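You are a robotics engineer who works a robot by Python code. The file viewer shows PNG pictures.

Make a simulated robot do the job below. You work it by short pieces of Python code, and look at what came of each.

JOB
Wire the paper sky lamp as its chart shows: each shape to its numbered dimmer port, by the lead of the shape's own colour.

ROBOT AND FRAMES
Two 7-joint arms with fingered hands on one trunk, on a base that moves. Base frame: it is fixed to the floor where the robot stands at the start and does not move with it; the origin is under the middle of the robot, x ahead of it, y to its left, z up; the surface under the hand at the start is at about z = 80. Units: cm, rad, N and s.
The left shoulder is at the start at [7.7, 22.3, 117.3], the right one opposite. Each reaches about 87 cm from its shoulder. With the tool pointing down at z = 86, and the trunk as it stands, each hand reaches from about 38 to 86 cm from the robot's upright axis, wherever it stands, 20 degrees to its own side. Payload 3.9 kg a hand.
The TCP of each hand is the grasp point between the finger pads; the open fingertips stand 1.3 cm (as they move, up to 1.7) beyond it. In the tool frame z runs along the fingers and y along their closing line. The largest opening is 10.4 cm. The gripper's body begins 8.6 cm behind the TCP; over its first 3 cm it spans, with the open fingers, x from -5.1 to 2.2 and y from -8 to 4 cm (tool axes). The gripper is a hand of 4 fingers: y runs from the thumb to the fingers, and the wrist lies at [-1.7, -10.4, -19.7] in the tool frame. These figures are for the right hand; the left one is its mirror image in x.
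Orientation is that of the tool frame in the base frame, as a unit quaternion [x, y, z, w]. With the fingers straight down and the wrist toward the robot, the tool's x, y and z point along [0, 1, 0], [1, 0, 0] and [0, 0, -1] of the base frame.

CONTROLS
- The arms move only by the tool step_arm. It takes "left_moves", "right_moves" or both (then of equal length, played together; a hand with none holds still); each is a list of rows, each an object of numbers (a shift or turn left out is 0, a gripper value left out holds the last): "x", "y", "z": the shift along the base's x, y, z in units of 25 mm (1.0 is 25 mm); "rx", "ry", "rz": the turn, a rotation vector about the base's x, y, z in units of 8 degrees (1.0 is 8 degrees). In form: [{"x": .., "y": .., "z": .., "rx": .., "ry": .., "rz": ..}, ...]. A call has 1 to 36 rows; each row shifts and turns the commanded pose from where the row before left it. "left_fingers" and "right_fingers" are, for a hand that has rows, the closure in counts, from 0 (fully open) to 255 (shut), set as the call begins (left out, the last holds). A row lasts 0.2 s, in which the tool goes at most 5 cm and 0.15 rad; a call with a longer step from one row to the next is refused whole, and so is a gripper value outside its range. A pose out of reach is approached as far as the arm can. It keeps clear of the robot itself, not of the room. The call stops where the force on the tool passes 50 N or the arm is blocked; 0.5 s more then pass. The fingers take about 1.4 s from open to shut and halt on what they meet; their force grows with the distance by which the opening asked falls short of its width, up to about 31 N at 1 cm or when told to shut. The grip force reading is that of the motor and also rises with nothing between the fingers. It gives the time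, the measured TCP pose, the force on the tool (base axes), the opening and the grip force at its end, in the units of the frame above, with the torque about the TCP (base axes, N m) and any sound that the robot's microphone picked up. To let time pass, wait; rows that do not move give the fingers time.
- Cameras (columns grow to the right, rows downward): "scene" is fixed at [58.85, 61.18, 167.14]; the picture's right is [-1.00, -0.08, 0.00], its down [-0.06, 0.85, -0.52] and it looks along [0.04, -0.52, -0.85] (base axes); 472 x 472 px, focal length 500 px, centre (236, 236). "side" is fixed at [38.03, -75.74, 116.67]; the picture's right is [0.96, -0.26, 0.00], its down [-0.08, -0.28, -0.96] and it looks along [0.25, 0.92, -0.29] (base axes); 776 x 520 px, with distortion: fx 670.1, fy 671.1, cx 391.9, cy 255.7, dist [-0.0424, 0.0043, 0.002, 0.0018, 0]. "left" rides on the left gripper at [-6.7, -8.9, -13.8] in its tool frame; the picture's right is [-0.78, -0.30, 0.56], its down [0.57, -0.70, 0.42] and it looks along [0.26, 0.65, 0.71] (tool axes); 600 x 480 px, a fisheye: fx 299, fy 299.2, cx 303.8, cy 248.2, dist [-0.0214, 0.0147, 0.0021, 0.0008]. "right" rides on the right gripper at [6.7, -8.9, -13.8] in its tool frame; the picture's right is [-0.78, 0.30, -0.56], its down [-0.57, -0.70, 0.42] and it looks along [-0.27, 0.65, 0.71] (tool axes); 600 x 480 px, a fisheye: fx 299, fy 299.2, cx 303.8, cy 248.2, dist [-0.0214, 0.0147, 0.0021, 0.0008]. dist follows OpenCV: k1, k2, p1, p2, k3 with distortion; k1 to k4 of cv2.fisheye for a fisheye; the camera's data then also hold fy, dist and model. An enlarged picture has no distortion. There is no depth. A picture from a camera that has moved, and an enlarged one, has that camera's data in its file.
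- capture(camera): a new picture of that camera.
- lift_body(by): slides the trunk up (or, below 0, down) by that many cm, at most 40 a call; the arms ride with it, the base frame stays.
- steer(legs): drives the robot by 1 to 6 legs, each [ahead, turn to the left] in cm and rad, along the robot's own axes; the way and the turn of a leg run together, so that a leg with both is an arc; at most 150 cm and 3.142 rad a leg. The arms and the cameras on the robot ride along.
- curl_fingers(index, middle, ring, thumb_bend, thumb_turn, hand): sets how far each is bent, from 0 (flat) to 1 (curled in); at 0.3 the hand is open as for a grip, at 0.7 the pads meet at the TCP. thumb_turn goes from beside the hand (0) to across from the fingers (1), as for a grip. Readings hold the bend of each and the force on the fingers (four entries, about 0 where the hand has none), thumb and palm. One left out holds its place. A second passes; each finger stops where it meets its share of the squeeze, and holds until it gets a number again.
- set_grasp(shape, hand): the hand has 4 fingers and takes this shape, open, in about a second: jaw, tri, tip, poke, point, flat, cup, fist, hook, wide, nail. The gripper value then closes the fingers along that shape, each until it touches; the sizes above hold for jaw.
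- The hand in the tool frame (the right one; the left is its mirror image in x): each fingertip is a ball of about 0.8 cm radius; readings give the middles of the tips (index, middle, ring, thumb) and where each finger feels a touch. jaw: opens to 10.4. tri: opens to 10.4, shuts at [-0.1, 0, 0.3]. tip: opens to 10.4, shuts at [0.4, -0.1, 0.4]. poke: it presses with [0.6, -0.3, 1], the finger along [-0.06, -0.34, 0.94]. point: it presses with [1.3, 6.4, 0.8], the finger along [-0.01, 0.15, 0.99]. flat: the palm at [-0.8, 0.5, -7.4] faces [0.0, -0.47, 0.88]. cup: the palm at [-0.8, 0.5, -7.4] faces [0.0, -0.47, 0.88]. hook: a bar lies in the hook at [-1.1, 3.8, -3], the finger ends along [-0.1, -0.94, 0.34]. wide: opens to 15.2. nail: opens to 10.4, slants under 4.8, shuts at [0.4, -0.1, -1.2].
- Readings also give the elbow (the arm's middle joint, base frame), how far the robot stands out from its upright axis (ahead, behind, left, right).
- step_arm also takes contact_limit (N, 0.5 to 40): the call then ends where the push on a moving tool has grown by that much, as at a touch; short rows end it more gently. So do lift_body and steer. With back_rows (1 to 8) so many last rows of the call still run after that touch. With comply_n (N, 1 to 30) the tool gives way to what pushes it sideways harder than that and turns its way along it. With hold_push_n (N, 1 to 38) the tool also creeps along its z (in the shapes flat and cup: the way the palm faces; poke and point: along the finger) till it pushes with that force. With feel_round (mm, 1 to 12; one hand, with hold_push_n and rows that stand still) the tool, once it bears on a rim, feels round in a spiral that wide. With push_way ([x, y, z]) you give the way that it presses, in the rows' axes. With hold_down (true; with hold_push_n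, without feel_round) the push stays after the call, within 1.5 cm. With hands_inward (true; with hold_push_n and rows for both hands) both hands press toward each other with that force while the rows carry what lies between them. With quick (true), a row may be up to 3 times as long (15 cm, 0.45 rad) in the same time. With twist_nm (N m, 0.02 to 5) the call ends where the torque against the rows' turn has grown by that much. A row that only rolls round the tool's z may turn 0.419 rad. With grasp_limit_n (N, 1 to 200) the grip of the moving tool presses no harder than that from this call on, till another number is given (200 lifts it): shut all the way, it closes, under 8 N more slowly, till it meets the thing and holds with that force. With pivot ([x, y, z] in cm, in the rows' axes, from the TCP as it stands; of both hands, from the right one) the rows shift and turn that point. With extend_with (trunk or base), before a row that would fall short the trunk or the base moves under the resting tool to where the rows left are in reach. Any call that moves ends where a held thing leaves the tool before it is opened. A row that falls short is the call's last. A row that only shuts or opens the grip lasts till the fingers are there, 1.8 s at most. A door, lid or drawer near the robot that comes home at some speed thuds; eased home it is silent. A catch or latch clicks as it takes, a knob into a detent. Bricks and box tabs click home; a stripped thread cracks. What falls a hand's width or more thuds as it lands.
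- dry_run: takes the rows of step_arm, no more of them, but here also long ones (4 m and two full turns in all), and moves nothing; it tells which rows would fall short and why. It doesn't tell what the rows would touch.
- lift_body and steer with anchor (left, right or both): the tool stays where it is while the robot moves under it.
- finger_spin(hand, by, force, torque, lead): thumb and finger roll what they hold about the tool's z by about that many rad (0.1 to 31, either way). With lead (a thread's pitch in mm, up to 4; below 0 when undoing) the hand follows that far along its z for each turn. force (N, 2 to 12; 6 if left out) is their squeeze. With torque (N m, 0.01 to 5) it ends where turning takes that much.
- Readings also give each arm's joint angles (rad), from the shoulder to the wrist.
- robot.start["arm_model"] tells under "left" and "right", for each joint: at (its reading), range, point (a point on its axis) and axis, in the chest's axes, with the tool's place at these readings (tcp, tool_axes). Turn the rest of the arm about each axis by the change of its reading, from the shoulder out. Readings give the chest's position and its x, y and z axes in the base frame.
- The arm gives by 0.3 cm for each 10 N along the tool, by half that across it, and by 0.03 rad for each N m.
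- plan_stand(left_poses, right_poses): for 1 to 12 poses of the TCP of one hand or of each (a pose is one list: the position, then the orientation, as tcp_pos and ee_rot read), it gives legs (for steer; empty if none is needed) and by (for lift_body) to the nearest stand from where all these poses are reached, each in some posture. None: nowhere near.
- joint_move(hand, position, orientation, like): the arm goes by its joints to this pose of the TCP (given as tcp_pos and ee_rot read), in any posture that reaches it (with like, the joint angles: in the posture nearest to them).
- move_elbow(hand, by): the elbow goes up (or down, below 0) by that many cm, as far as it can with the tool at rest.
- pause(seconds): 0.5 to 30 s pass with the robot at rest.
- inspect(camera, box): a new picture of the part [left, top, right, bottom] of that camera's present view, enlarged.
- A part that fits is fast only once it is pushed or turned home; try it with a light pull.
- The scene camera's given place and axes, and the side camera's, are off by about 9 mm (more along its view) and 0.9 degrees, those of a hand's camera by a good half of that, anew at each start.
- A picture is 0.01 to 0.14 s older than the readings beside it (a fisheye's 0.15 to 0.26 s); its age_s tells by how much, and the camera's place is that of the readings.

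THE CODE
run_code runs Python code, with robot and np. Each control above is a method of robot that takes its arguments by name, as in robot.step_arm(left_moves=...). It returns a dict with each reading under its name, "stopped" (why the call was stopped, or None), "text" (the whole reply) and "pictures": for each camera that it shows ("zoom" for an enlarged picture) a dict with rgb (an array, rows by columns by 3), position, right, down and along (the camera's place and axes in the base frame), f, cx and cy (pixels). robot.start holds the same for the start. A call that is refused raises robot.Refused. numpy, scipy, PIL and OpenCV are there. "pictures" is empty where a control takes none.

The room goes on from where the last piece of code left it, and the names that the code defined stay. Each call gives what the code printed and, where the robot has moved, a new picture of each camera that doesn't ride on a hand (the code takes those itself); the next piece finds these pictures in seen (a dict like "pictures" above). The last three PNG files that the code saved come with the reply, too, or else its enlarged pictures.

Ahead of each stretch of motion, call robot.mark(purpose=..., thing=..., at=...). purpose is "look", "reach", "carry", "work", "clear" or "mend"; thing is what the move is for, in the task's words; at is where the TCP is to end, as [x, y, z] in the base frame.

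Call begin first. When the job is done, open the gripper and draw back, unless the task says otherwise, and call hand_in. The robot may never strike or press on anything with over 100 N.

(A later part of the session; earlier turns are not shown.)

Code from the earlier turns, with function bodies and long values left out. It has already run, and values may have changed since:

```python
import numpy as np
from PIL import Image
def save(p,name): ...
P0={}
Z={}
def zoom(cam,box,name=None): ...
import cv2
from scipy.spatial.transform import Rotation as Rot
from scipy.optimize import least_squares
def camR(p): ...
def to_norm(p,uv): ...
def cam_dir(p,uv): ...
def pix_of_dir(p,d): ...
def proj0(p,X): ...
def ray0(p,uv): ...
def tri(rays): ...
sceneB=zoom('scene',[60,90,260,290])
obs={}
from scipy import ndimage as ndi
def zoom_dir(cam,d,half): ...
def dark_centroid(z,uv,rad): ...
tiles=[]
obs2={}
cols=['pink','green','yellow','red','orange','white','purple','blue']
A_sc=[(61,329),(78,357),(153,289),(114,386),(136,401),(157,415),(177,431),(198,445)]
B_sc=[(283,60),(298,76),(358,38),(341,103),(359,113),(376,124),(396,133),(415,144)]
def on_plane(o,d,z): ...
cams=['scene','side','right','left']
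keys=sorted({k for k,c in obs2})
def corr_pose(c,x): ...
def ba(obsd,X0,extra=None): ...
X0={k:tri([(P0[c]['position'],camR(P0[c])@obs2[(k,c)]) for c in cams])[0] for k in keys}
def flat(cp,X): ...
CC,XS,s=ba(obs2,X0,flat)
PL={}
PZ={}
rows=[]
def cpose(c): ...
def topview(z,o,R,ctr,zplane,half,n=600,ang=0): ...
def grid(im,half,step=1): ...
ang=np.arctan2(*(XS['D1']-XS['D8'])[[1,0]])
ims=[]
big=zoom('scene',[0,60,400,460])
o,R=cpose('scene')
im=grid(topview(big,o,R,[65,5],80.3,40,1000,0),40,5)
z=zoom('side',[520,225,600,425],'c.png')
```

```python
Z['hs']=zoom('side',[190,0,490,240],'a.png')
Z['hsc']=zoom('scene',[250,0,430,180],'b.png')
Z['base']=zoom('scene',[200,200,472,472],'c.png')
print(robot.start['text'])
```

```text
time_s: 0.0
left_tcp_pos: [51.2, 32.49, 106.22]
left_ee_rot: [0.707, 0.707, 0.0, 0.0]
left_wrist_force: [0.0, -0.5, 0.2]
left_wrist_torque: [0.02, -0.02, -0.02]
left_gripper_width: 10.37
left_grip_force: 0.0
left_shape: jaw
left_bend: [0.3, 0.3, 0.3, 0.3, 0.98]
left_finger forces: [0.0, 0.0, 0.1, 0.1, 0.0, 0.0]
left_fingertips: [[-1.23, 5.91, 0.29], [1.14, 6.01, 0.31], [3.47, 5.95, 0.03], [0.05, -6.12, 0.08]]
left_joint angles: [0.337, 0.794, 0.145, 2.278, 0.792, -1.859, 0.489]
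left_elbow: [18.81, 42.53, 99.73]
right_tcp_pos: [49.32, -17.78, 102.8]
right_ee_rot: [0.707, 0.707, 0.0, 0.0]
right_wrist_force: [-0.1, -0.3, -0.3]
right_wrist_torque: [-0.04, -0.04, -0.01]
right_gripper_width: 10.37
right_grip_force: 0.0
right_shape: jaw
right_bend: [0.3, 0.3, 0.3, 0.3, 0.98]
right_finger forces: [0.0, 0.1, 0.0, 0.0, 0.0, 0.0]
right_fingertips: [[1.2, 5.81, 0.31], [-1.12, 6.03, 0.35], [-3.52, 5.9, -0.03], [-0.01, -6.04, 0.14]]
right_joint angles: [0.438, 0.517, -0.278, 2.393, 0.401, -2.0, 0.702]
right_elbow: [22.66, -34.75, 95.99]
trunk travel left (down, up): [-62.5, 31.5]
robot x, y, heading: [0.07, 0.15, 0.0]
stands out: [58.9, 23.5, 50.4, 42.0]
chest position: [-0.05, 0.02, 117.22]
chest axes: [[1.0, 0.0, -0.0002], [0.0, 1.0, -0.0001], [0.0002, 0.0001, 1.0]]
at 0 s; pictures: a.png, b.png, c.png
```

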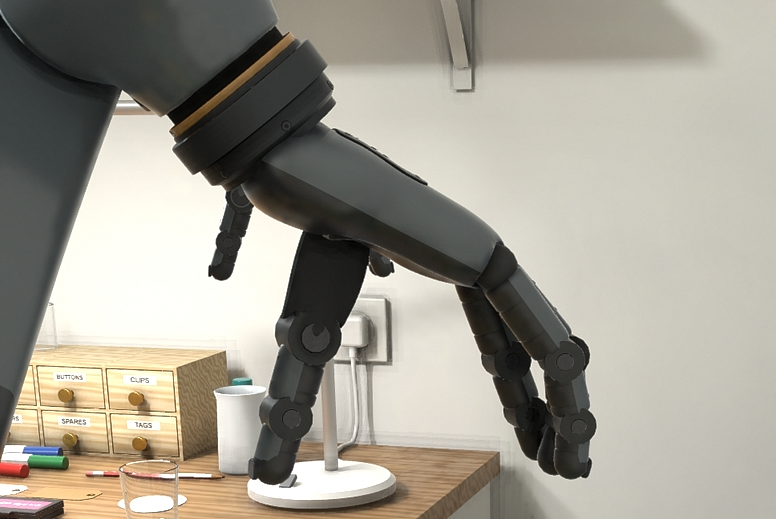

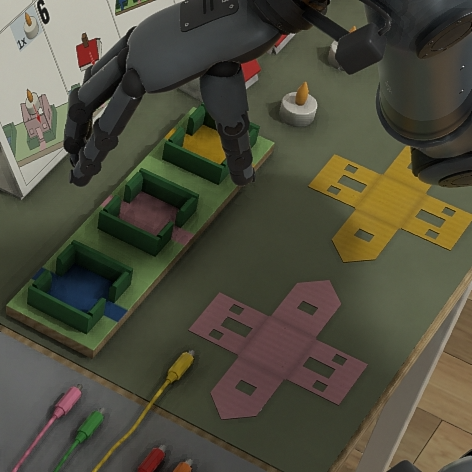

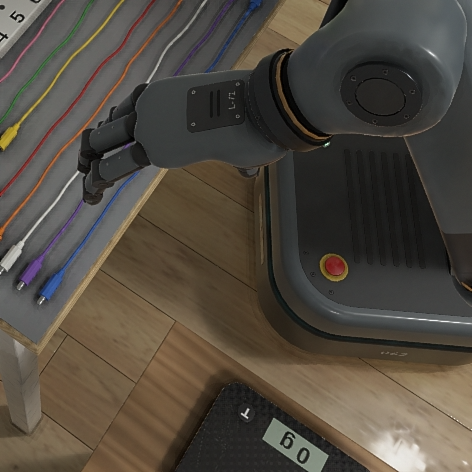

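```python
ANG=ang
eu=np.array([np.cos(ANG),np.sin(ANG),0]); ew=np.array([np.sin(ANG),-np.cos(ANG),0]); ez=np.array([0,0,1.])
WB=np.array([ew,eu,ez]).T   # work frame -> base
def wu(X): return np.asarray(X)@WB
def xyz(W): return np.asarray(W)@WB.T
def ray(p,c,uv):
    o,R=cpose(c); return o,R@cam_dir(p,uv)[0]
for k in XS: print(k,wu(XS[k]))
for k in PL: print(k,wu(PL[k]))
# base outline
for uv in [(258,200),(256,260),(275,305),(330,335),(400,347),(470,352)]:
    print('base',[on_plane(*ray(Z['base'],'scene',uv),z) for z in (25,30)])
for uv in [(175,320),(350,410),(470,470),(70,470)]:
    print('desk',[on_plane(*ray(Z['base'],'scene',uv),z) for z in (75,80,85)])
print('desk corner tri',tri([ray(Z['base'],'scene',(175,320)),ray(P0['side'],'side',(391,209))]))
print('table corner',wu(on_plane(*ray(Z['base'],'scene',(38,345)),80.1)))
print('leg foot',on_plane(*ray(Z['base'],'scene',(28,433)),0))
# shapes: star top and balloon top, stalk feet
print('star top',wu(tri([ray(Z['sideC'],'side',(396,16)),ray(sceneB,'scene',(44,328)),ray(Z['rightB'],'right',(298,56))])[0]))
print('balloon top',wu(tri([ray(Z['sideC'],'side',(368,262)),ray(sceneB,'scene',(347,38))])[0]))
print('balloon stalk foot',wu(on_plane(*ray(Z['sideC'],'side',(370,402)),83.31)))
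for uv in [(226,426),(374,438),(221,486),(370,503),(310,95)]:
    print('lamp',[wu(on_plane(*ray(Z['sideC'],'side',uv),z)) for z in (83.31,80.1)])
for uv in [(34,330),(140,338),(36,366),(136,378),(138,137),(217,141)]:
    print('dimmer',[wu(on_plane(*ray(Z['sideC'],'side',uv),z)) for z in (82.48,80.1)])
print('chart BR',wu(tri([ray(Z['sideC'],'side',(495,417)),ray(sceneB,'scene',(318,52))])[0]))
print('chart TR',wu(tri([ray(P0['side'],'side',(773,119)),ray(P0['right'],'right',(458,127))])[0]))
for uv in [(5,322),(93,357),(30,270),(95,335),(132,280)]:
    print('tray',wu(on_plane(*ray(Z['hsc'],'scene',uv),81.5)))
for uv in [(190,327),(222,416),(260,410),(220,293)]:
    print('pink net',wu(on_plane(*ray(Z['hsc'],'scene',uv),80.1)))
```

```text
D1 [58.523 51.093 82.481]
D2 [58.523 47.706 82.481]
D3 [58.522 44.317 82.48 ]
D4 [58.523 40.929 82.48 ]
D5 [58.525 37.537 82.48 ]
D6 [58.522 34.149 82.48 ]
D7 [58.524 30.758 82.48 ]
D8 [58.523 27.369 82.48 ]
L1 [66.276 58.739 83.313]
L2 [66.277 53.166 83.313]
L3 [66.277 47.588 83.312]
L4 [66.276 42.011 83.313]
L5 [66.278 36.43  83.312]
L6 [66.277 30.849 83.313]
L7 [66.277 25.268 83.313]
L8 [66.278 19.686 83.315]
pinkA [53.188 59.636 80.7  ]
greenA [49.768 61.027 80.7  ]
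yellowA [48.153 50.402 80.7  ]
redA [44.836 61.354 80.7  ]
orangeA [42.075 61.325 80.7  ]
whiteA [39.504 61.272 80.7  ]
purpleA [36.935 61.437 80.7  ]
blueA [34.448 61.384 80.7  ]
pinkB [54.031 15.437 80.7  ]
greenB [51.122 16.536 80.7  ]
yellowB [48.202  6.794 80.7  ]
redB [44.608 17.086 80.7  ]
orangeB [42.053 17.14  80.7  ]
whiteB [39.557 17.392 80.7  ]
purpleB [36.951 17.174 80.7  ]
blueB [34.335 17.286 80.7  ]
base [array([27.252,  0.211, 25.   ]), array([28.34 ,  2.365, 30.   ])]
base [array([28.012, 11.192, 25.   ]), array([29.073, 12.962, 30.   ])]
base [array([25.161, 18.632, 25.   ]), array([26.322, 20.142, 30.   ])]
base [array([16.475, 22.816, 25.   ]), array([17.939, 24.18 , 30.   ])]
base [array([ 5.336, 23.822, 25.   ]), array([ 7.191, 25.151, 30.   ])]
base [array([-5.844, 23.705, 25.   ]), array([-3.598, 25.037, 30.   ])]
desk [array([47.478, 36.205, 75.   ]), array([48.063, 37.582, 80.   ]), array([48.648, 38.958, 85.   ])]
desk [array([29.712, 43.818, 75.   ]), array([31.253, 44.785, 80.   ]), array([32.794, 45.752, 85.   ])]
desk [array([18.481, 48.464, 75.   ]), array([20.626, 49.181, 80.   ]), array([22.771, 49.898, 85.   ])]
desk [array([57.537, 51.582, 75.   ]), array([57.581, 52.132, 80.   ]), array([57.625, 52.681, 85.   ])]
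desk corner tri (array([58.342, 38.055, 90.389]), [9.363820743291665, 9.363820743291663])
table corner [32.176 66.712 80.1  ]
leg foot [64.853 37.9    0.   ]
star top [69.786 58.967 89.504]
balloon top [69.919 19.656 89.427]
balloon stalk foot [70.331 19.606 83.31 ]
lamp [array([64.917, 16.05 , 83.31 ]), array([64.326, 22.104, 80.1  ])]
lamp [array([70.613, 16.568, 83.31 ]), array([70.573, 22.672, 80.1  ])]
lamp [array([65.295, 11.36 , 83.31 ]), array([64.74, 16.96, 80.1 ])]
lamp [array([70.675, 11.56 , 83.31 ]), array([70.641, 17.179, 80.1  ])]
lamp [array([64.808, 61.465, 83.31 ]), array([64.206, 71.918, 80.1  ])]
dimmer [array([55.204, 24.494, 82.48 ]), array([54.096, 29.465, 80.1  ])]
dimmer [array([60.02 , 24.906, 82.48 ]), array([59.249, 29.905, 80.1  ])]
dimmer [array([56.105, 20.933, 82.48 ]), array([55.06 , 25.654, 80.1  ])]
dimmer [array([60.514, 20.92 , 82.48 ]), array([59.777, 25.64 , 80.1  ])]
dimmer [array([55.217, 52.853, 82.48 ]), array([54.11, 59.81, 80.1 ])]
dimmer [array([59.944, 53.323, 82.48 ]), array([59.168, 60.313, 80.1  ])]
chart BR [74.984 18.321 83.856]
chart TR [ 87.281  18.46  110.986]
tray [63.301 11.523 81.5  ]
tray [54.649 10.489 81.5  ]
tray [65.072  4.781 81.5  ]
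tray [55.892  8.167 81.5  ]
tray [56.74   0.401 81.5  ]
pink net [49.966  1.094 80.1  ]
pink net [42.461  8.606 80.1  ]
pink net [40.087  6.086 80.1  ]
pink net [49.832 -4.249 80.1  ]
at 0 s; pictures: none, as the robot has not moved
```

```python
zoom('side',[275,165,325,235],'a.png'); zoom('side',[385,160,445,230],'b.png'); zoom('right',[240,190,400,430],'c.png')
print('desk corner',tri([ray(Z['base'],'scene',(175,320)),ray(P0['side'],'side',(291,301))]))
AM=robot.start['arm_model']
def rotm(ax,a):
    ax=ax/np.linalg.norm(ax);K=np.array([[0,-ax[2],ax[1]],[ax[2],0,-ax[0]],[-ax[1],ax[0],0]])
    return np.eye(3)+np.sin(a)*K+(1-np.cos(a))*K@K
ARM={}
for h in AM:
    m=AM[h]; T=np.array(m['tool_axes'],float).T; u_,s_,v_=np.linalg.svd(T)
    ARM[h]=dict(at=np.array(m['at']),rng=np.array(m['range']),pt=np.array(m['point']),ax=np.array([a/np.linalg.norm(a) for a in np.array(m['axis'])]),tcp=np.array(m['tcp']),T=u_@v_)
def fk(h,q,full=False):
    m=ARM[h]; R=np.eye(3); t=np.zeros(3); P=[];A=[]
    for i in range(7):
        p=R@m['pt'][i]+t; a=R@m['ax'][i]; P.append(p);A.append(a)
        Ri=rotm(a,q[i]-m['at'][i]); R=Ri@R; t=Ri@(t-p)+p
    pos=R@m['tcp']+t; Rt=R@m['T']
    return (pos,Rt,np.array(P),np.array(A)) if full else (pos,Rt)
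def ik(h,pos,Rt,q0,iters=80,margin=0.05,center=0.0):
    m=ARM[h]; q=np.array(q0,float); lo=m['rng'][:,0]+margin; hi=m['rng'][:,1]-margin; mid=(lo+hi)/2; half=(hi-lo)/2
    for it in range(iters):
        p,R,P,A=fk(h,q,True)
        e=np.r_[(pos-p)/30,Rot.from_matrix(Rt@R.T).as_rotvec()]
        if np.linalg.norm(e)<1e-4 and (center==0 or it>25): break
        J=np.vstack([np.cross(A,p-P).T/30,A.T])
        Jp=J.T@np.linalg.inv(J@J.T+1e-3*np.eye(6))
        dq=Jp@e
        if center and it<iters-12:
            g=-((q-mid)/half)**5; dq+=(np.eye(7)-np.linalg.pinv(J)@J)@g*center*(it<25)
        n=np.abs(dq).max()
        if n>0.3: dq*=0.3/n
        q=np.clip(q+dq,lo,hi)
    p,R=fk(h,q)
    return q,np.linalg.norm(pos-p),np.linalg.norm(Rot.from_matrix(Rt@R.T).as_rotvec())
for h in ARM: print(h,fk(h,ARM[h]['at'],True)[2])
```

```text
desk corner (array([48.236, 35.99 , 74.54 ]), [0.8142604586625243, 0.8142604586625324])
left [[  6.98  15.35   0.01]
 [  7.66  22.26   0.12]
 [ 10.18  28.33  -5.55]
 [ 18.78  42.49 -17.56]
 [ 26.7   39.18 -10.21]
 [ 40.7   34.19   8.61]
 [ 44.02  34.19   4.22]]
right [[  6.98 -15.36   0.01]
 [  7.85 -22.25   0.19]
 [ 11.46 -26.3   -6.59]
 [ 22.53 -34.65 -21.63]
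 [ 28.65 -28.4  -14.46]
 [ 38.88 -19.5    5.31]
 [ 42.19 -19.5    0.92]]
at 0 s; pictures: a.png, b.png, c.png
```

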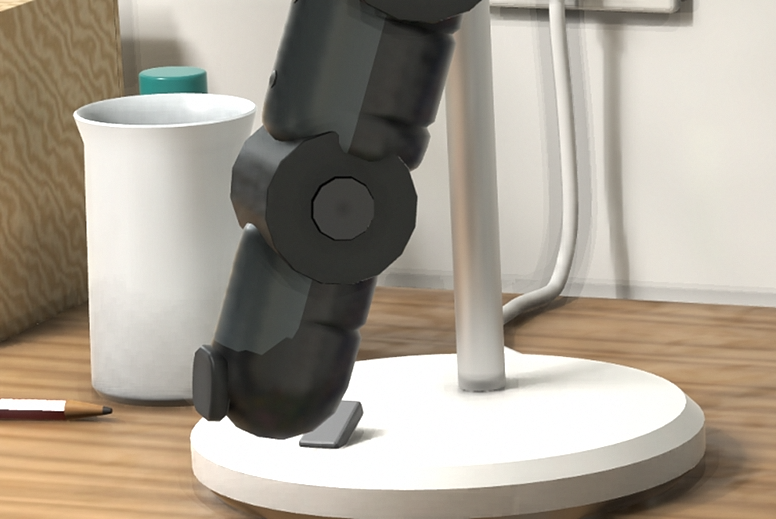

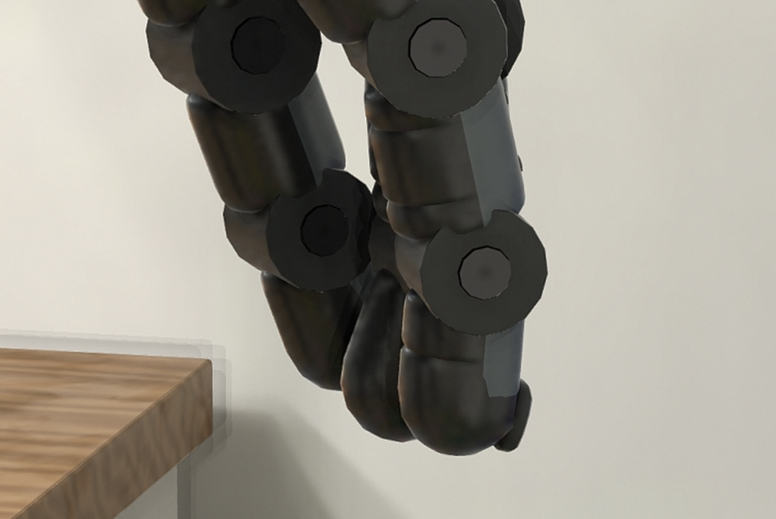

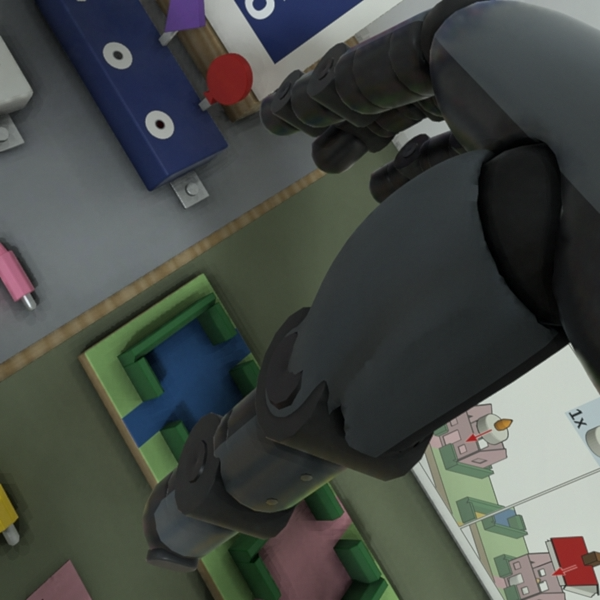

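```python
R0w=np.array([[0,1,0],[1,0,0],[0,0,-1.]]).T  # tool axes in work frame
def toolR(t,yaw):
    return WB@rotm(ez,np.radians(yaw))@R0w@rotm(np.array([0,1.,0]),np.radians(t))
print(wu(toolR(45,0)[:,2]),wu(toolR(-45,90)[:,2]))
def to_chest(pos,R,st):
    Rz=rotm(ez,st[2]); return Rz.T@(pos-np.array([st[0],st[1],st[3]])),Rz.T@R
def from_chest(p,st): return p@rotm(ez,st[2]).T+np.array([st[0],st[1],st[3]])
def track(h,poses,st,q0=None,n=6):
    q=ARM[h]['at'].copy() if q0 is None else q0
    p0,Ra=fk(h,q); out=[]
    for pos,R in poses:
        p1,Rb=to_chest(pos,R,st); rv=Rot.from_matrix(Rb@Ra.T).as_rotvec()
        worst=0
        for s in np.linspace(0,1,n+1)[1:]:
            q,e1,e2=ik(h,p0+(p1-p0)*s,Rot.from_rotvec(rv*s).as_matrix()@Ra,q,iters=40,center=0.05)
            worst=max(worst,e1+e2*30)
        P=from_chest(fk(h,q,True)[2],st)
        m=ARM[h]['rng']; mg=np.minimum(q-m[:,0],m[:,1]-q).min()
        out.append((worst,mg,P[3],P[5],q.copy())); p0,Ra=p1,Rb
    return out
for st in [(0,0,0,117.2),(12,0,0,117.2),(12,5,-0.3,117.2)]:
  print('stand',st)
  for h,e,th in [('right','A',33),('right','B',45),('left','A',45),('left','B',33)]:
    sg=1 if e=='A' else -1
    poses=[(PL['blue'+e],toolR(sg*th,0)),(PL['pink'+e],toolR(sg*th,0))]+[(XS[k]+[0,0,2],toolR(-sg*(90-th),sg*70)) for k in ['D1','D8','L8','L1']]
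    print(' ',h,e)
    for o in track(h,poses,st): print('    err %.2f margin %.2f'%o[:2],'elbow',wu(o[2]).round(0),'wrist',wu(o[3]).round(0),o[4].round(2))
```

```text
5.64 margin 0.05 elbow [ 32.  10. 110.] wrist [37. 43. 99.] [ 1.33 -0.23 -0.96  0.38 -2.81  0.86  2.95]
    err 23.57 margin 0.05 elbow [ 42. -13. 101.] wrist [ 38.  21. 100.] [ 0.76  0.56 -0.92  1.74 -2.81  1.27  2.95]
    err 22.64 margin 0.05 elbow [ 42. -20. 101.] wrist [ 46.  15. 100.] [ 0.63  0.72 -0.72  1.74 -2.81  1.09  2.95]
    err 54.07 margin 0.05 elbow [ 33.  11. 113.] wrist [ 42.  44. 113.] [ 1.39 -0.27 -0.03  0.38 -2.81  0.79  2.95]
  right B
    err 0.12 margin 0.26 elbow [ 37.   8. 120.] wrist [24. 30. 96.] [ 1.76  0.06 -2.02  1.72  1.66 -1.74  2.19]
    err 0.00 margin 0.36 elbow [ 43.   1. 119.] wrist [44. 28. 96.] [ 1.61  0.36 -2.11  1.5   1.33 -1.65  1.78]
    err 20.46 margin 0.05 elbow [ 28.  12. 110.] wrist [ 45.  42. 104.] [ 1.48 -0.35 -2.27  0.13  1.53 -1.52  2.84]
    err 171.88 margin 0.05 elbow [  7.   9. 136.] wrist [  2.  34. 160.] [ 2.92 -0.35 -0.99  0.08  1.17 -1.17 -2.95]
    err 206.07 margin 0.05 elbow [  7.   8. 136.] wrist [  4.  37. 157.] [ 2.92 -0.35 -0.65  0.08  1.83 -1.82 -2.95]
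    err 113.19 margin 0.05 elbow [ 28.  12. 110.] wrist [ 46.  42. 106.] [ 1.48 -0.35 -2.28  0.08  1.53 -1.38 -2.95]
  left A
    err 0.00 margin 0.72 elbow [-10.  45.  99.] wrist [24. 49. 96.] [ 0.18  0.93 -0.63  1.79 -0.08 -0.85  0.25]
    err 0.00 margin 0.90 elbow [ 9. 42. 99.] wrist [43. 47. 96.] [ 0.71  0.5  -0.81  1.12 -0.05 -0.82  0.21]
    err 0.00 margin 0.57 elbow [ 9. 34. 94.] wrist [41. 46. 97.] [ 0.51  0.16 -0.26  1.26 -0.04 -0.77  1.44]
    err 0.00 margin 0.43 elbow [ 7. 28. 91.] wrist [41. 23. 97.] [ 0.39  0.02 -0.72  1.46 -0.45 -1.04  1.96]
    err 0.00 margin 0.30 elbow [16. 26. 97.] wrist [49. 15. 98.] [ 0.73 -0.11 -0.89  1.06 -0.37 -1.06  2.24]
    err 0.00 margin 0.36 elbow [ 19.  37. 106.] wrist [49. 54. 98.] [ 1.07  0.24 -0.68  0.39  0.47 -0.38  1.5 ]
  left B
    err 1.66 margin 0.27 elbow [-10.  37.  92.] wrist [24. 29. 96.] [ 0.04  0.61 -0.76  2.24  0.63 -0.97  0.6 ]
    err 0.00 margin 0.68 elbow [ 9. 36. 95.] wrist [44. 28. 96.] [ 0.62  0.28 -0.87  1.55  0.81 -0.87  0.62]
    err 0.00 margin 0.92 elbow [  7.  46. 104.] wrist [40. 56. 97.] [ 0.79  0.69 -0.72  1.21  1.78 -0.61 -2.08]
    err 0.00 margin 0.86 elbow [ 6. 40. 96.] wrist [40. 32. 97.] [ 0.58  0.46 -0.91  1.65  0.59 -0.51 -1.03]
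    err 0.00 margin 0.58 elbow [14. 34. 98.] wrist [48. 24. 97.] [ 0.79  0.18 -0.98  1.29  0.48 -0.47 -0.9 ]
    err 5.90 margin 0.43 elbow [ 18.  40. 108.] wrist [46. 59. 98.] [ 1.08  0.33 -0.25  0.46  1.58 -0.92 -2.48]
stand (12, 0, 0, 117.2)
  right A
    err 11.37 margin 0.05 elbow [ 37.  16. 104.] wrist [30. 49. 95.] [ 1.15 -0.35 -1.61  0.78  0.3  -1.26  2.58]
    err 4.58 margin 0.20 elbow [ 41.  13. 103.] wrist [43. 48. 96.] [ 1.09 -0.2  -1.36  0.74  0.18 -1.01  2.31]
    err 0.00 margin 0.31 elbow [ 45.  14. 108.] wrist [40. 47. 97.] [ 1.3  -0.1  -1.73  0.92  0.27 -1.29  0.78]
    err 0.00 margin 0.42 elbow [ 53.  -9. 102.] wrist [40. 23. 97.] [ 0.84  0.65 -1.54  1.95 -0.25 -1.59  0.67]
    err 0.00 margin 0.47 elbow [ 50. -19. 101.] wrist [48. 15. 97.] [ 0.53  0.9  -1.22  2.04 -0.36 -1.32  0.49]
    err 17.65 margin 0.05 elbow [ 39.  17. 108.] wrist [ 55.  48. 100.] [ 1.4  -0.35 -2.52  0.15  1.41 -0.83  0.66]
  right B
    err 5.78 margin 0.33 elbow [ 43.  17. 122.] wrist [24. 30. 96.] [ 1.88 -0.07 -1.97  1.95  1.86 -1.66  2.49]
    err 0.00 margin 0.35 elbow [ 52.   9. 124.] wrist [44. 28. 96.] [ 1.81  0.33 -2.22  1.94  1.51 -1.58  2.14]
    err 25.61 margin 0.05 elbow [ 39.  17. 107.] wrist [ 57.  47. 101.] [ 1.39 -0.35 -2.33  0.08  1.5  -1.61  2.95]
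    err 163.91 margin 0.05 elbow [ 17.  14. 137.] wrist [ 10.  45. 152.] [ 2.92 -0.35 -0.47  0.08  2.81 -1.96 -2.95]
    err 190.23 margin 0.05 elbow [ 37.  20. 122.] wrist [ 50.  52. 119.] [ 1.82 -0.35 -0.58  0.16  1.83 -1.96 -1.48]
    err 29.62 margin 0.14 elbow [ 41.  18. 113.] wrist [ 55.  49. 104.] [ 1.59 -0.26 -2.28  0.38  1.55 -1.53 -2.84]
  left A
    err 0.00 margin 0.39 elbow [-10.  47. 101.] wrist [24. 49. 96.] [-0.26  1.   -0.46  2.13 -0.27 -0.87  0.31]
    err 0.00 margin 0.84 elbow [ 8. 48. 95.] wrist [43. 47. 96.] [ 0.35  0.64 -0.72  1.67 -0.19 -1.03  0.22]
    err 0.00 margin 0.54 elbow [ 9. 35. 89.] wrist [41. 46. 97.] [ 0.12  0.14 -0.3   1.78 -0.14 -0.92  1.4 ]
    err 0.00 margin 0.44 elbow [ 8. 29. 88.] wrist [41. 23. 97.] [ 0.04  0.04 -0.86  1.81 -0.67 -1.14  1.93]
    err 0.00 margin 0.30 elbow [18. 29. 91.] wrist [49. 15. 98.] [ 0.37 -0.1  -0.98  1.47 -0.61 -1.25  2.16]
    err 0.00 margin 0.80 elbow [15. 45. 95.] wrist [49. 54. 98.] [ 0.48  0.4  -0.44  1.39  0.09 -0.79  1.61]
  left B
    err 15.08 margin 0.05 elbow [-10.  23.  93.] wrist [24. 29. 96.] [-0.63  0.2  -0.73  2.46  0.31 -1.19  0.11]
    err 0.00 margin 0.59 elbow [10. 35. 89.] wrist [44. 28. 96.] [ 0.19  0.18 -0.83  1.92  0.44 -1.07  0.61]
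    err 0.00 margin 0.67 elbow [ 10.  58. 115.] wrist [40. 56. 97.] [ 1.03  1.2  -1.54  1.84  1.36  0.08 -1.24]
    err 0.00 margin 0.50 elbow [ 8. 44. 92.] wrist [40. 32. 97.] [ 0.28  0.52 -0.94  2.01  0.23 -0.62 -0.87]
    err 0.00 margin 0.63 elbow [17. 39. 92.] wrist [48. 24. 97.] [ 0.48  0.23 -1.02  1.71  0.12 -0.66 -0.74]
    err 0.00 margin 0.91 elbow [ 15.  54. 105.] wrist [48. 63. 97.] [ 0.77  0.81 -0.75  1.3   1.87 -0.59 -2.09]
stand (12, 5, -0.3, 117.2)
  right A
    err 22.61 margin 0.05 elbow [ 37.  12. 104.] wrist [35. 45. 94.] [ 1.17 -0.35 -1.72  0.88  0.32 -1.21  2.53]
    err 18.85 margin 0.05 elbow [ 38.  13. 107.] wrist [46. 45. 97.] [ 1.33 -0.35 -1.77  0.62  0.58 -0.81  2.37]
    err 12.76 margin 0.05 elbow [ 38.  13. 109.] wrist [43. 46. 97.] [ 1.4  -0.35 -1.9   0.68  0.4  -1.06  0.76]
    err 0.00 margin 0.62 elbow [ 47. -10. 104.] wrist [40. 23. 97.] [ 1.    0.49 -1.64  1.83 -0.2  -1.39  0.64]
    err 0.00 margin 0.65 elbow [ 44. -19. 102.] wrist [48. 15. 97.] [ 0.77  0.72 -1.37  1.87 -0.28 -1.13  0.45]
    err 42.43 margin 0.05 elbow [ 39.  12. 107.] wrist [ 64.  36. 102.] [ 1.4  -0.35 -2.52  0.08  1.46 -0.69  0.69]
  right B
    err 4.91 margin 0.24 elbow [ 41.  13. 122.] wrist [24. 30. 96.] [ 1.9  -0.16 -1.96  1.95  1.68 -1.7   2.35]
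    err 0.00 margin 0.40 elbow [ 47.   5. 122.] wrist [44. 28. 96.] [ 1.8   0.16 -2.16  1.78  1.36 -1.59  1.95]
    err 29.10 margin 0.05 elbow [ 38.  15. 114.] wrist [ 54.  44. 102.] [ 1.67 -0.35 -2.23  0.59  1.51 -1.56  2.95]
    err 130.03 margin 0.05 elbow [ 18.  17. 135.] wrist [ 21.  43. 159.] [ 2.92 -0.35 -1.25  0.08  1.54 -1.73 -2.95]
    err 114.72 margin 0.05 elbow [ 18.  17. 135.] wrist [ 21.  43. 159.] [ 2.92 -0.35 -1.4   0.08  1.6  -1.82 -2.95]
    err 105.03 margin 0.14 elbow [ 40.  14. 117.] wrist [ 59.  42. 109.] [ 1.75 -0.26 -2.21  0.53  1.55 -1.55 -2.83]
  left A
    err 0.99 margin 0.26 elbow [-10.  50. 102.] wrist [24. 49. 96.] [-0.7   0.85 -0.17  2.25 -0.44 -0.9   0.4 ]
    err 0.00 margin 0.65 elbow [ 9. 52. 95.] wrist [43. 47. 96.] [ 0.02  0.72 -0.46  1.87 -0.28 -1.13  0.27]
    err 0.00 margin 0.52 elbow [ 9. 37. 88.] wrist [41. 46. 97.] [-0.1   0.12 -0.11  1.96 -0.25 -0.95  1.45]
    err 0.00 margin 0.44 elbow [ 9. 33. 88.] wrist [41. 23. 97.] [-0.09  0.04 -0.71  1.89 -0.8  -1.2   2.  ]
    err 0.00 margin 0.34 elbow [20. 32. 90.] wrist [49. 15. 98.] [ 0.26 -0.06 -0.79  1.55 -0.73 -1.32  2.18]
    err 0.00 margin 0.84 elbow [15. 47. 92.] wrist [49. 54. 98.] [ 0.18  0.44 -0.15  1.64 -0.02 -0.89  1.62]
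  left B
    err 16.04 margin 0.05 elbow [-11.  30.  96.] wrist [24. 29. 95.] [-0.81  0.19 -0.74  2.46  0.1  -0.99  0.26]
    err 0.00 margin 0.49 elbow [12. 40. 89.] wrist [44. 28. 96.] [ 0.04  0.25 -0.7   2.03  0.28 -1.05  0.75]
    err 0.00 margin 0.56 elbow [  8.  61. 108.] wrist [40. 56. 97.] [ 0.14  1.31 -0.73  1.95  0.42 -0.04 -0.53]
    err 0.00 margin 0.42 elbow [11. 51. 94.] wrist [40. 32. 97.] [ 0.13  0.68 -0.85  2.1  -0.09 -0.63 -0.5 ]
    err 0.00 margin 0.71 elbow [21. 45. 93.] wrist [48. 24. 97.] [ 0.39  0.41 -0.94  1.81 -0.1  -0.71 -0.46]
    err 0.00 margin 0.92 elbow [ 17.  62. 115.] wrist [48. 63. 97.] [ 0.85  1.36 -1.44  1.6   0.78  0.24 -0.58]
at 0 s; pictures: none, as the robot has not moved
```

```python
robot.mark(purpose='reach',thing='pink lead plug',at=[float(v) for v in PL['pinkB']])
r=robot.set_grasp(shape='tip',hand='left')
print(r['text'])
last=r
p=robot.capture(camera='left')['pictures']['left']; save(p,'a.png')
zoom('scene',[235,225,375,345],'b.png')
zoom('side',[230,20,370,160],'c.png')
```

```text
time_s: 0.9
left_tcp_pos: [51.2, 32.5, 106.22]
left_ee_rot: [0.707, 0.707, 0.0, 0.0]
left_wrist_force: [0.0, -0.1, 0.0]
left_wrist_torque: [-0.01, -0.03, 0.02]
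left_gripper_width: 9.81
left_grip_force: 0.0
left_shape: tip
left_bend: [0.32, 0.9, 0.92, 0.3, 0.98]
left_finger forces: [0.0, 0.0, 0.1, 0.1, 0.1, 0.0]
left_fingertips: [[-1.2, 5.79, 0.35], [1.04, -0.3, -4.03], [3.05, -0.77, -4.84], [0.05, -6.12, 0.08]]
left_joint angles: [0.337, 0.794, 0.145, 2.278, 0.792, -1.859, 0.489]
left_elbow: [18.81, 42.53, 99.73]
right_tcp_pos: [49.32, -17.78, 102.8]
right_ee_rot: [0.707, 0.707, 0.0, 0.0]
right_wrist_force: [-0.9, 0.1, 0.1]
right_wrist_torque: [-0.03, 0.01, 0.01]
right_gripper_width: 10.37
right_grip_force: 0.0
right_shape: jaw
right_bend: [0.3, 0.3, 0.3, 0.3, 0.98]
right_finger forces: [0.0, 0.0, 0.0, 0.2, 0.0, 0.0]
right_fingertips: [[1.2, 5.81, 0.31], [-1.12, 6.03, 0.35], [-3.52, 5.9, -0.03], [-0.01, -6.04, 0.14]]
right_joint angles: [0.438, 0.515, -0.278, 2.393, 0.401, -2.0, 0.702]
right_elbow: [22.66, -34.75, 95.99]
trunk travel left (down, up): [-62.5, 31.5]
robot x, y, heading: [0.07, 0.15, 0.0]
stands out: [57.9, 23.5, 50.4, 42.0]
chest position: [-0.06, 0.02, 117.22]
chest axes: [[1.0, 0.0, -0.0001], [0.0, 1.0, 0.0], [0.0001, 0.0, 1.0]]
at 1 s; pictures: scene, side, a.png, b.png, c.png
```

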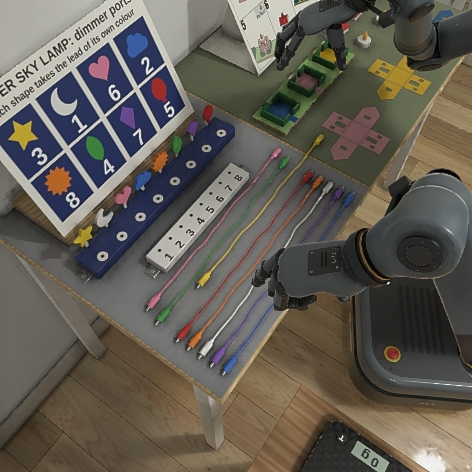

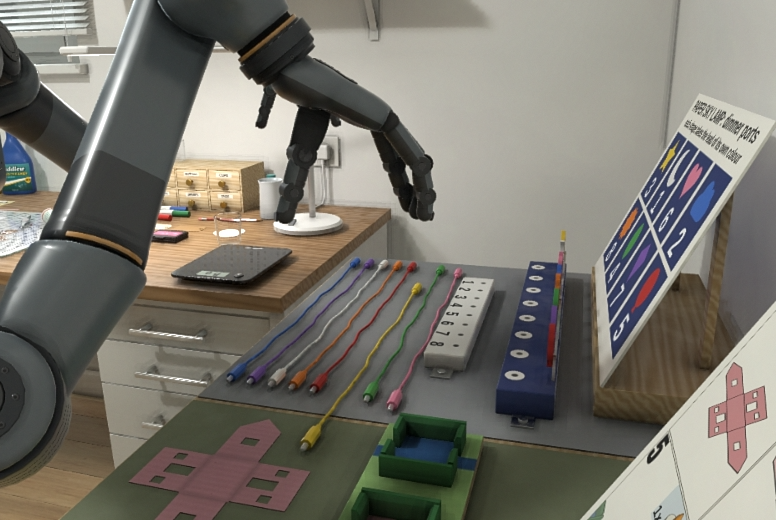

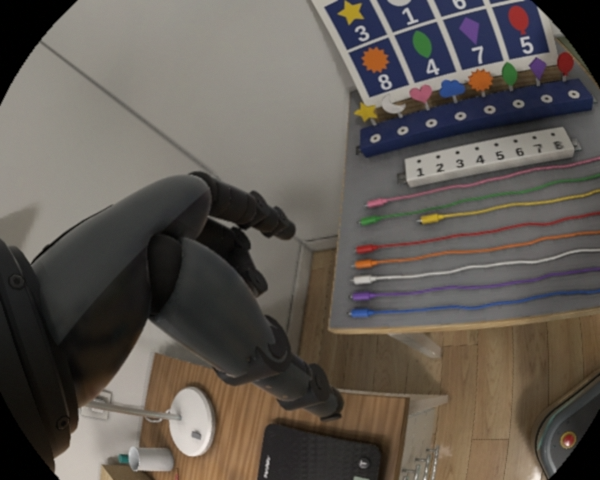

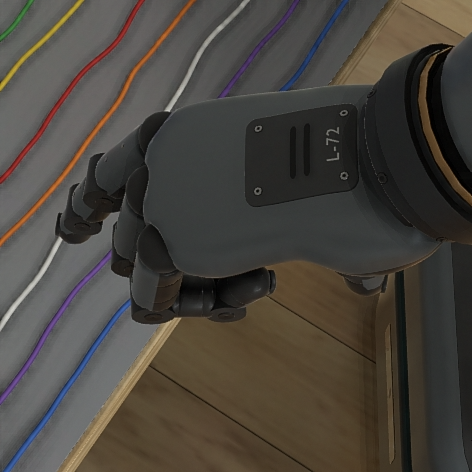

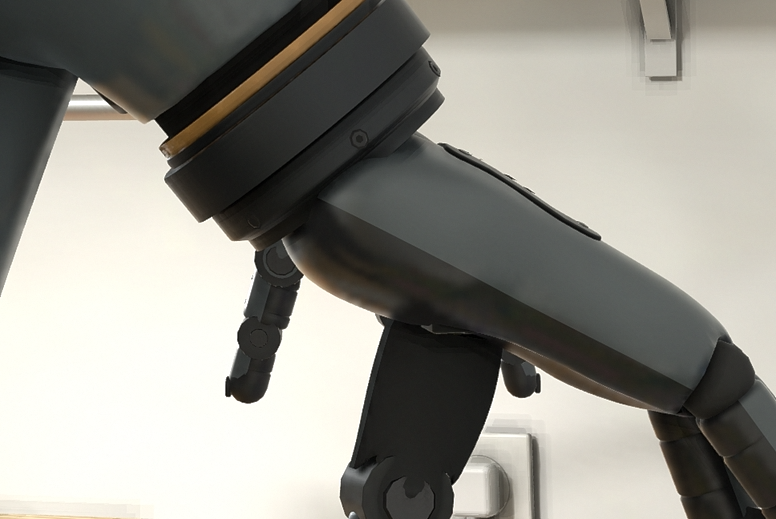

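```python
def pose(r=None):
    r=r or last
    return np.array(r['left_tcp_pos'],float),Rot.from_quat(r['left_ee_rot']).as_matrix()
def rows_of(p0,R0,seq):
    rows=[]
    for p,R in seq:
        d=(p-p0)/2.5; rv=Rot.from_matrix(R@R0.T).as_rotvec()/np.radians(8)
        rows.append(dict(x=float(d[0]),y=float(d[1]),z=float(d[2]),rx=float(rv[0]),ry=float(rv[1]),rz=float(rv[2])))
        p0,R0=p,R
    return rows
from scipy.interpolate import PchipInterpolator, CubicSpline
from scipy.spatial.transform import Slerp
def path(way,vmax=3.5,wmax=0.125,smooth=0.06,nmin=3,p0=None,R0=None):
    """way: list of (pos,R); rounded corners, eased ends"""
    if p0 is None: p0,R0=pose()
    ps=[p0]+[np.asarray(w[0],float) for w in way]; Rs=Rot.from_matrix(np.array([R0]+[w[1] for w in way]))
    seg=[max(np.linalg.norm(ps[i+1]-ps[i])/vmax,(Rs[i+1]*Rs[i].inv()).magnitude()/wmax,1e-3)*(way[i][2] if len(way[i])>2 else 1) for i in range(len(way))]
    t=np.r_[0,np.cumsum(seg)]; T=t[-1]
    N=600; s=np.linspace(0,T,N)
    P=np.stack([np.interp(s,t,np.array(ps)[:,k]) for k in range(3)],1)
    Q=Slerp(t,Rs)(np.clip(s,0,T)).as_quat()
    for i in range(1,N):
        if Q[i]@Q[i-1]<0: Q[i]*=-1
    if len(way)>1:
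        sg=min(0.7/T*N,N/12)
        def sm(A):
            pad=int(4*sg)+1
            B=np.vstack([2*A[0]-A[pad:0:-1],A,2*A[-1]-A[-2:-pad-2:-1]])
            return ndi.gaussian_filter1d(B,sg,axis=0)[pad:-pad]
        P=sm(P);Q=sm(Q)
    n=max(nmin,int(np.ceil(T+2)))
    v=np.ones(n); 
    if n>=5: v[0]=v[-1]=0.3; v[1]=v[-2]=0.7
    elif n>=3: v[0]=v[-1]=0.6
    f=np.cumsum(v)/v.sum()
    out=[]
    for x in f:
        pp=np.array([np.interp(x*T,s,P[:,k]) for k in range(3)]); qq=np.array([np.interp(x*T,s,Q[:,k]) for k in range(4)])
        out.append((pp,Rot.from_quat(qq).as_matrix()))
    out[-1]=(ps[-1],Rs[-1].as_matrix())
    return out
def brief(r):
    p,R=pose(r)
    print('t',r['time_s'],'stopped',r['stopped'],'tcp(w,u,z)',wu(p),'F',wu(np.array(r['left_wrist_force'])).round(1),'Tq',r['left_wrist_torque'],'width',r['left_gripper_width'],'grip',r['left_grip_force'],'ff',r['left_finger forces'])
    print('   tips',r['left_fingertips'][0],r['left_fingertips'][3],'q',r['left_joint angles'],'elbow',wu(np.array(r['left_elbow'])).round(0),'chest',r['chest position'])
    known=('time_s','left_','right_','trunk travel','robot x','stands out','chest')
    for l in r['text'].split('\n'):
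        if not l.startswith(known): print('   >',l)
def go(way,fingers=None,dry=False,vmax=3.5,wmax=0.125,nmin=3,**kw):
    global last
    p0,R0=pose(); seq=path(way,vmax,wmax,nmin=nmin); rows=rows_of(p0,R0,seq)
    if dry:
        r=robot.dry_run(left_moves=rows); print(len(rows),'rows;',r['text']); return r
    if fingers is not None: kw['left_fingers']=int(fingers)
    r=robot.step_arm(left_moves=rows,**kw); last=r; brief(r)
    p,R=pose(); print('   err',wu(p-seq[-1][0]),np.degrees(Rot.from_matrix(R@seq[-1][1].T).as_rotvec()).round(2))
    return r
go([(PL['blueB']+[0,0,6],toolR(-33,0))],dry=True)
```

```text
15 rows; every row is in reach
left fingertips at the last pose, as now bent (base frame): [[42.7, -6.4, 87.1], [39.6, 0.4, 89.5], [40.2, 2.4, 89.1], [33.1, 0.5, 86.6]]
at 1 s; pictures: scene, side
```

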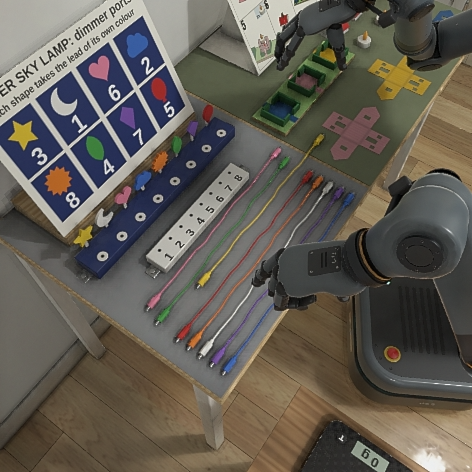

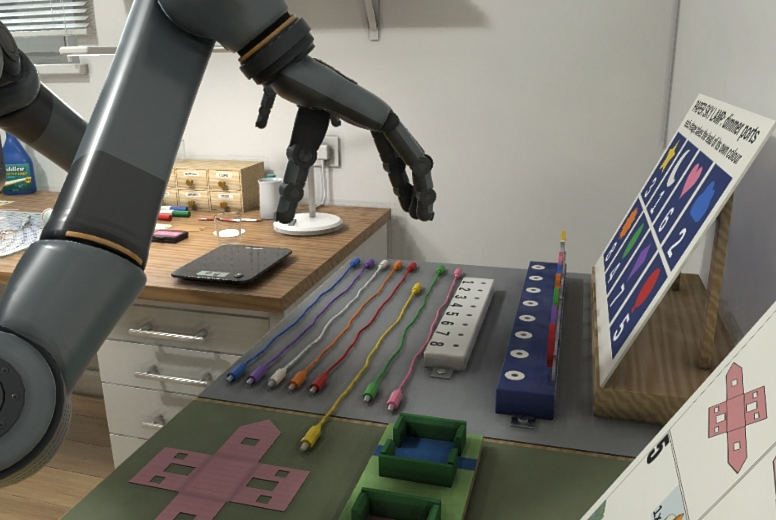

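```python
SK=16.
def GT(sk=None): return rotm(ez,np.radians(SK if sk is None else sk))   # grasp frame in tool frame
PIN=np.array([-0.4,-0.1,0.4])
def gpose(c,t,yaw):
    R=toolR(t,yaw)@GT().T
    return np.asarray(c)-R@PIN,R
w1=gpose(PL['blueB']+[0,0,5],-30,0)
go([w1],dry=True)
robot.mark(purpose='reach',thing='blue lead, right plug',at=[float(v) for v in gpose(PL['blueB'],-30,0)[0]])
go([w1],fingers=210)
print(last['left_fingertips'],last['left_bend'])
p=robot.capture(camera='left')['pictures']['left']; save(p,'a.png')
```

```text
15 rows; every row is in reach
left fingertips at the last pose, as now bent (base frame): [[43.8, -4.9, 85.3], [39.5, 0.7, 88.8], [39.6, 2.8, 88.6], [32.8, -0.4, 86.5]]
t 4.4 stopped None tcp(w,u,z) [34.268 17.759 85.83 ] F [-0.3 -0.2  0.2] Tq [0.0, -0.02, -0.02] width 1.79 grip 0.1 ff [0.0, 0.0, 0.0, 0.1, 0.0, 0.1]
   tips [-0.8, 1.62, 0.45] [0.02, -1.79, 0.32] q [0.054, 0.482, -0.754, 2.363, 0.384, -1.335, 0.923] elbow [-8. 34. 91.] chest [-0.05, -0.0, 117.22]
   > left joints allow a turn about the tool's z of: [4.189, -0.873]
   err [-0.053 -0.084 -0.01 ] [-0.13  0.01  0.11]
[[-0.8, 1.62, 0.45], [1.09, -0.31, -4.55], [3.01, -0.67, -5.34], [0.02, -1.79, 0.32]] [0.64, 0.93, 0.95, 0.63, 1.0]
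at 4 s; pictures: scene, side, a.png
```

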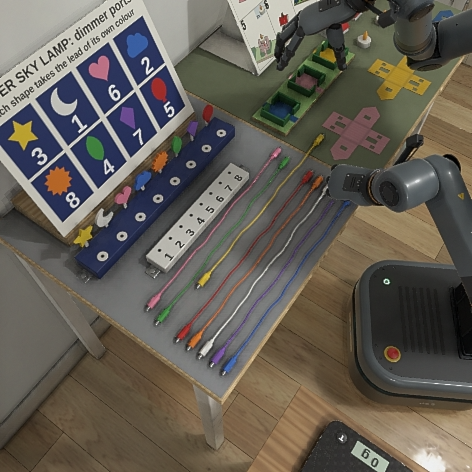

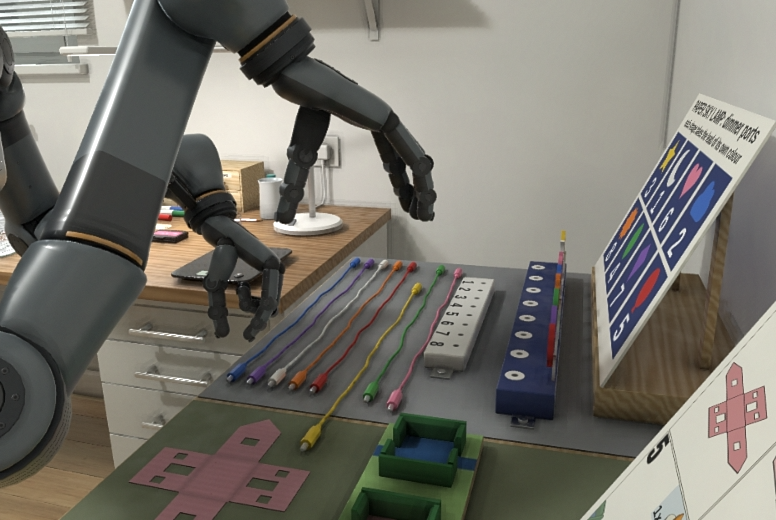

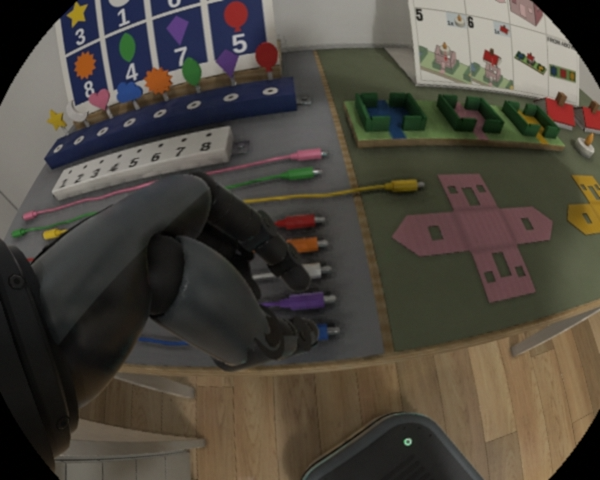

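```python
CUR={}
def snap(cs=('left','right','side','scene')):
    for c in cs: CUR[c]=robot.capture(camera=c)['pictures'][c]
def cp(p,c,CCx=None):
    x=(CCx or CC)[c]; R=camR(p)
    return np.asarray(p['position'])+R@x[:3], R@Rot.from_rotvec(x[3:]).as_matrix()
def proj(p,c,X):
    o,R=cp(p,c); return pix_of_dir(p,(np.atleast_2d(X)-o)@R)
def ray(p,c,uv):
    o,R=cp(p,c); return o,R@cam_dir(p,uv)[0]
def zoom_at(c,X,rad,minhalf=8):
    """enlarged picture round the 3-D point X, rad cm"""
    p=CUR[c]; o,R=cp(p,c); uv=proj(p,c,X)[0]; half=max(minhalf,p['f']*rad/np.linalg.norm(X-o))
    H,W=p['rgb'].shape[:2]
    if not(2<uv[0]<W-2 and 2<uv[1]<H-2): return None
    box=[max(0,int(round(uv[0]-half))),max(0,int(round(uv[1]-half))),min(W,int(round(uv[0]+half))),min(H,int(round(uv[1]+half)))]
    return zoom(c,box)
def tips(h,r=None):
    r=r or last
    R=Rot.from_quat(r[h+'_ee_rot']).as_matrix(); return np.array(r[h+'_fingertips'])@R.T+np.array(r[h+'_tcp_pos'])
def sphere_outline(o,X,rad,n=60):
    d=X-o; D=np.linalg.norm(d); d=d/D
    a=np.cross(d,[0.1,0.2,1]); a/=np.linalg.norm(a); b=np.cross(d,a)
    t=np.linspace(0,2*np.pi,n,endpoint=False); rr=rad*np.sqrt(1-(rad/D)**2)
    return X-d*rad**2/D+rr*(np.outer(np.cos(t),a)+np.outer(np.sin(t),b))
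def draw(im,uv,col=(255,0,0),r=1):
    for q in np.atleast_2d(uv):
        if np.all(np.abs(q)<1e4): cv2.circle(im,(int(round(q[0]*16)),int(round(q[1]*16))),r*16,col,-1,cv2.LINE_AA,4)
def gam(im,g=0.6): return (255*(im/255.)**g).astype(np.uint8)
def tile(ims,ncol,sz=400):
    out=[]
    for im in ims:
        s=sz/max(im.shape[:2]); t=cv2.resize(im,None,fx=s,fy=s,interpolation=cv2.INTER_AREA)
        c=np.zeros((sz,sz,3),np.uint8); c[:t.shape[0],:t.shape[1]]=t[:sz,:sz]; out.append(c)
    while len(out)%ncol: out.append(np.zeros((sz,sz,3),np.uint8))
    return np.vstack([np.hstack(out[i:i+ncol]) for i in range(0,len(out),ncol)])
snap()
TZ=[]
for c,h,i in [('side','left',0),('side','left',3),('side','right',3),('side','right',2),('scene','right',0),('scene','right',3),('left','left',0),('left','left',3),('right','right',0),('right','right',3),('right','left',0),('right','left',3)]:
    X=tips(h)[i]; z=zoom_at(c,X,2.0); TZ.append((c,h,i,X,z))
ims=[]
for c,h,i,X,z in TZ:
    if z is None: ims.append(np.zeros((10,10,3),np.uint8)); continue
    im=gam(z['rgb']); draw(im,proj(z,c,sphere_outline(cp(z,c)[0],X,0.8))); ims.append(im)
Image.fromarray(tile(ims,4,330)).save('a.png')
save(CUR['right'],'b.png')
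```

```text
at 4 s; pictures: a.png, b.png
```

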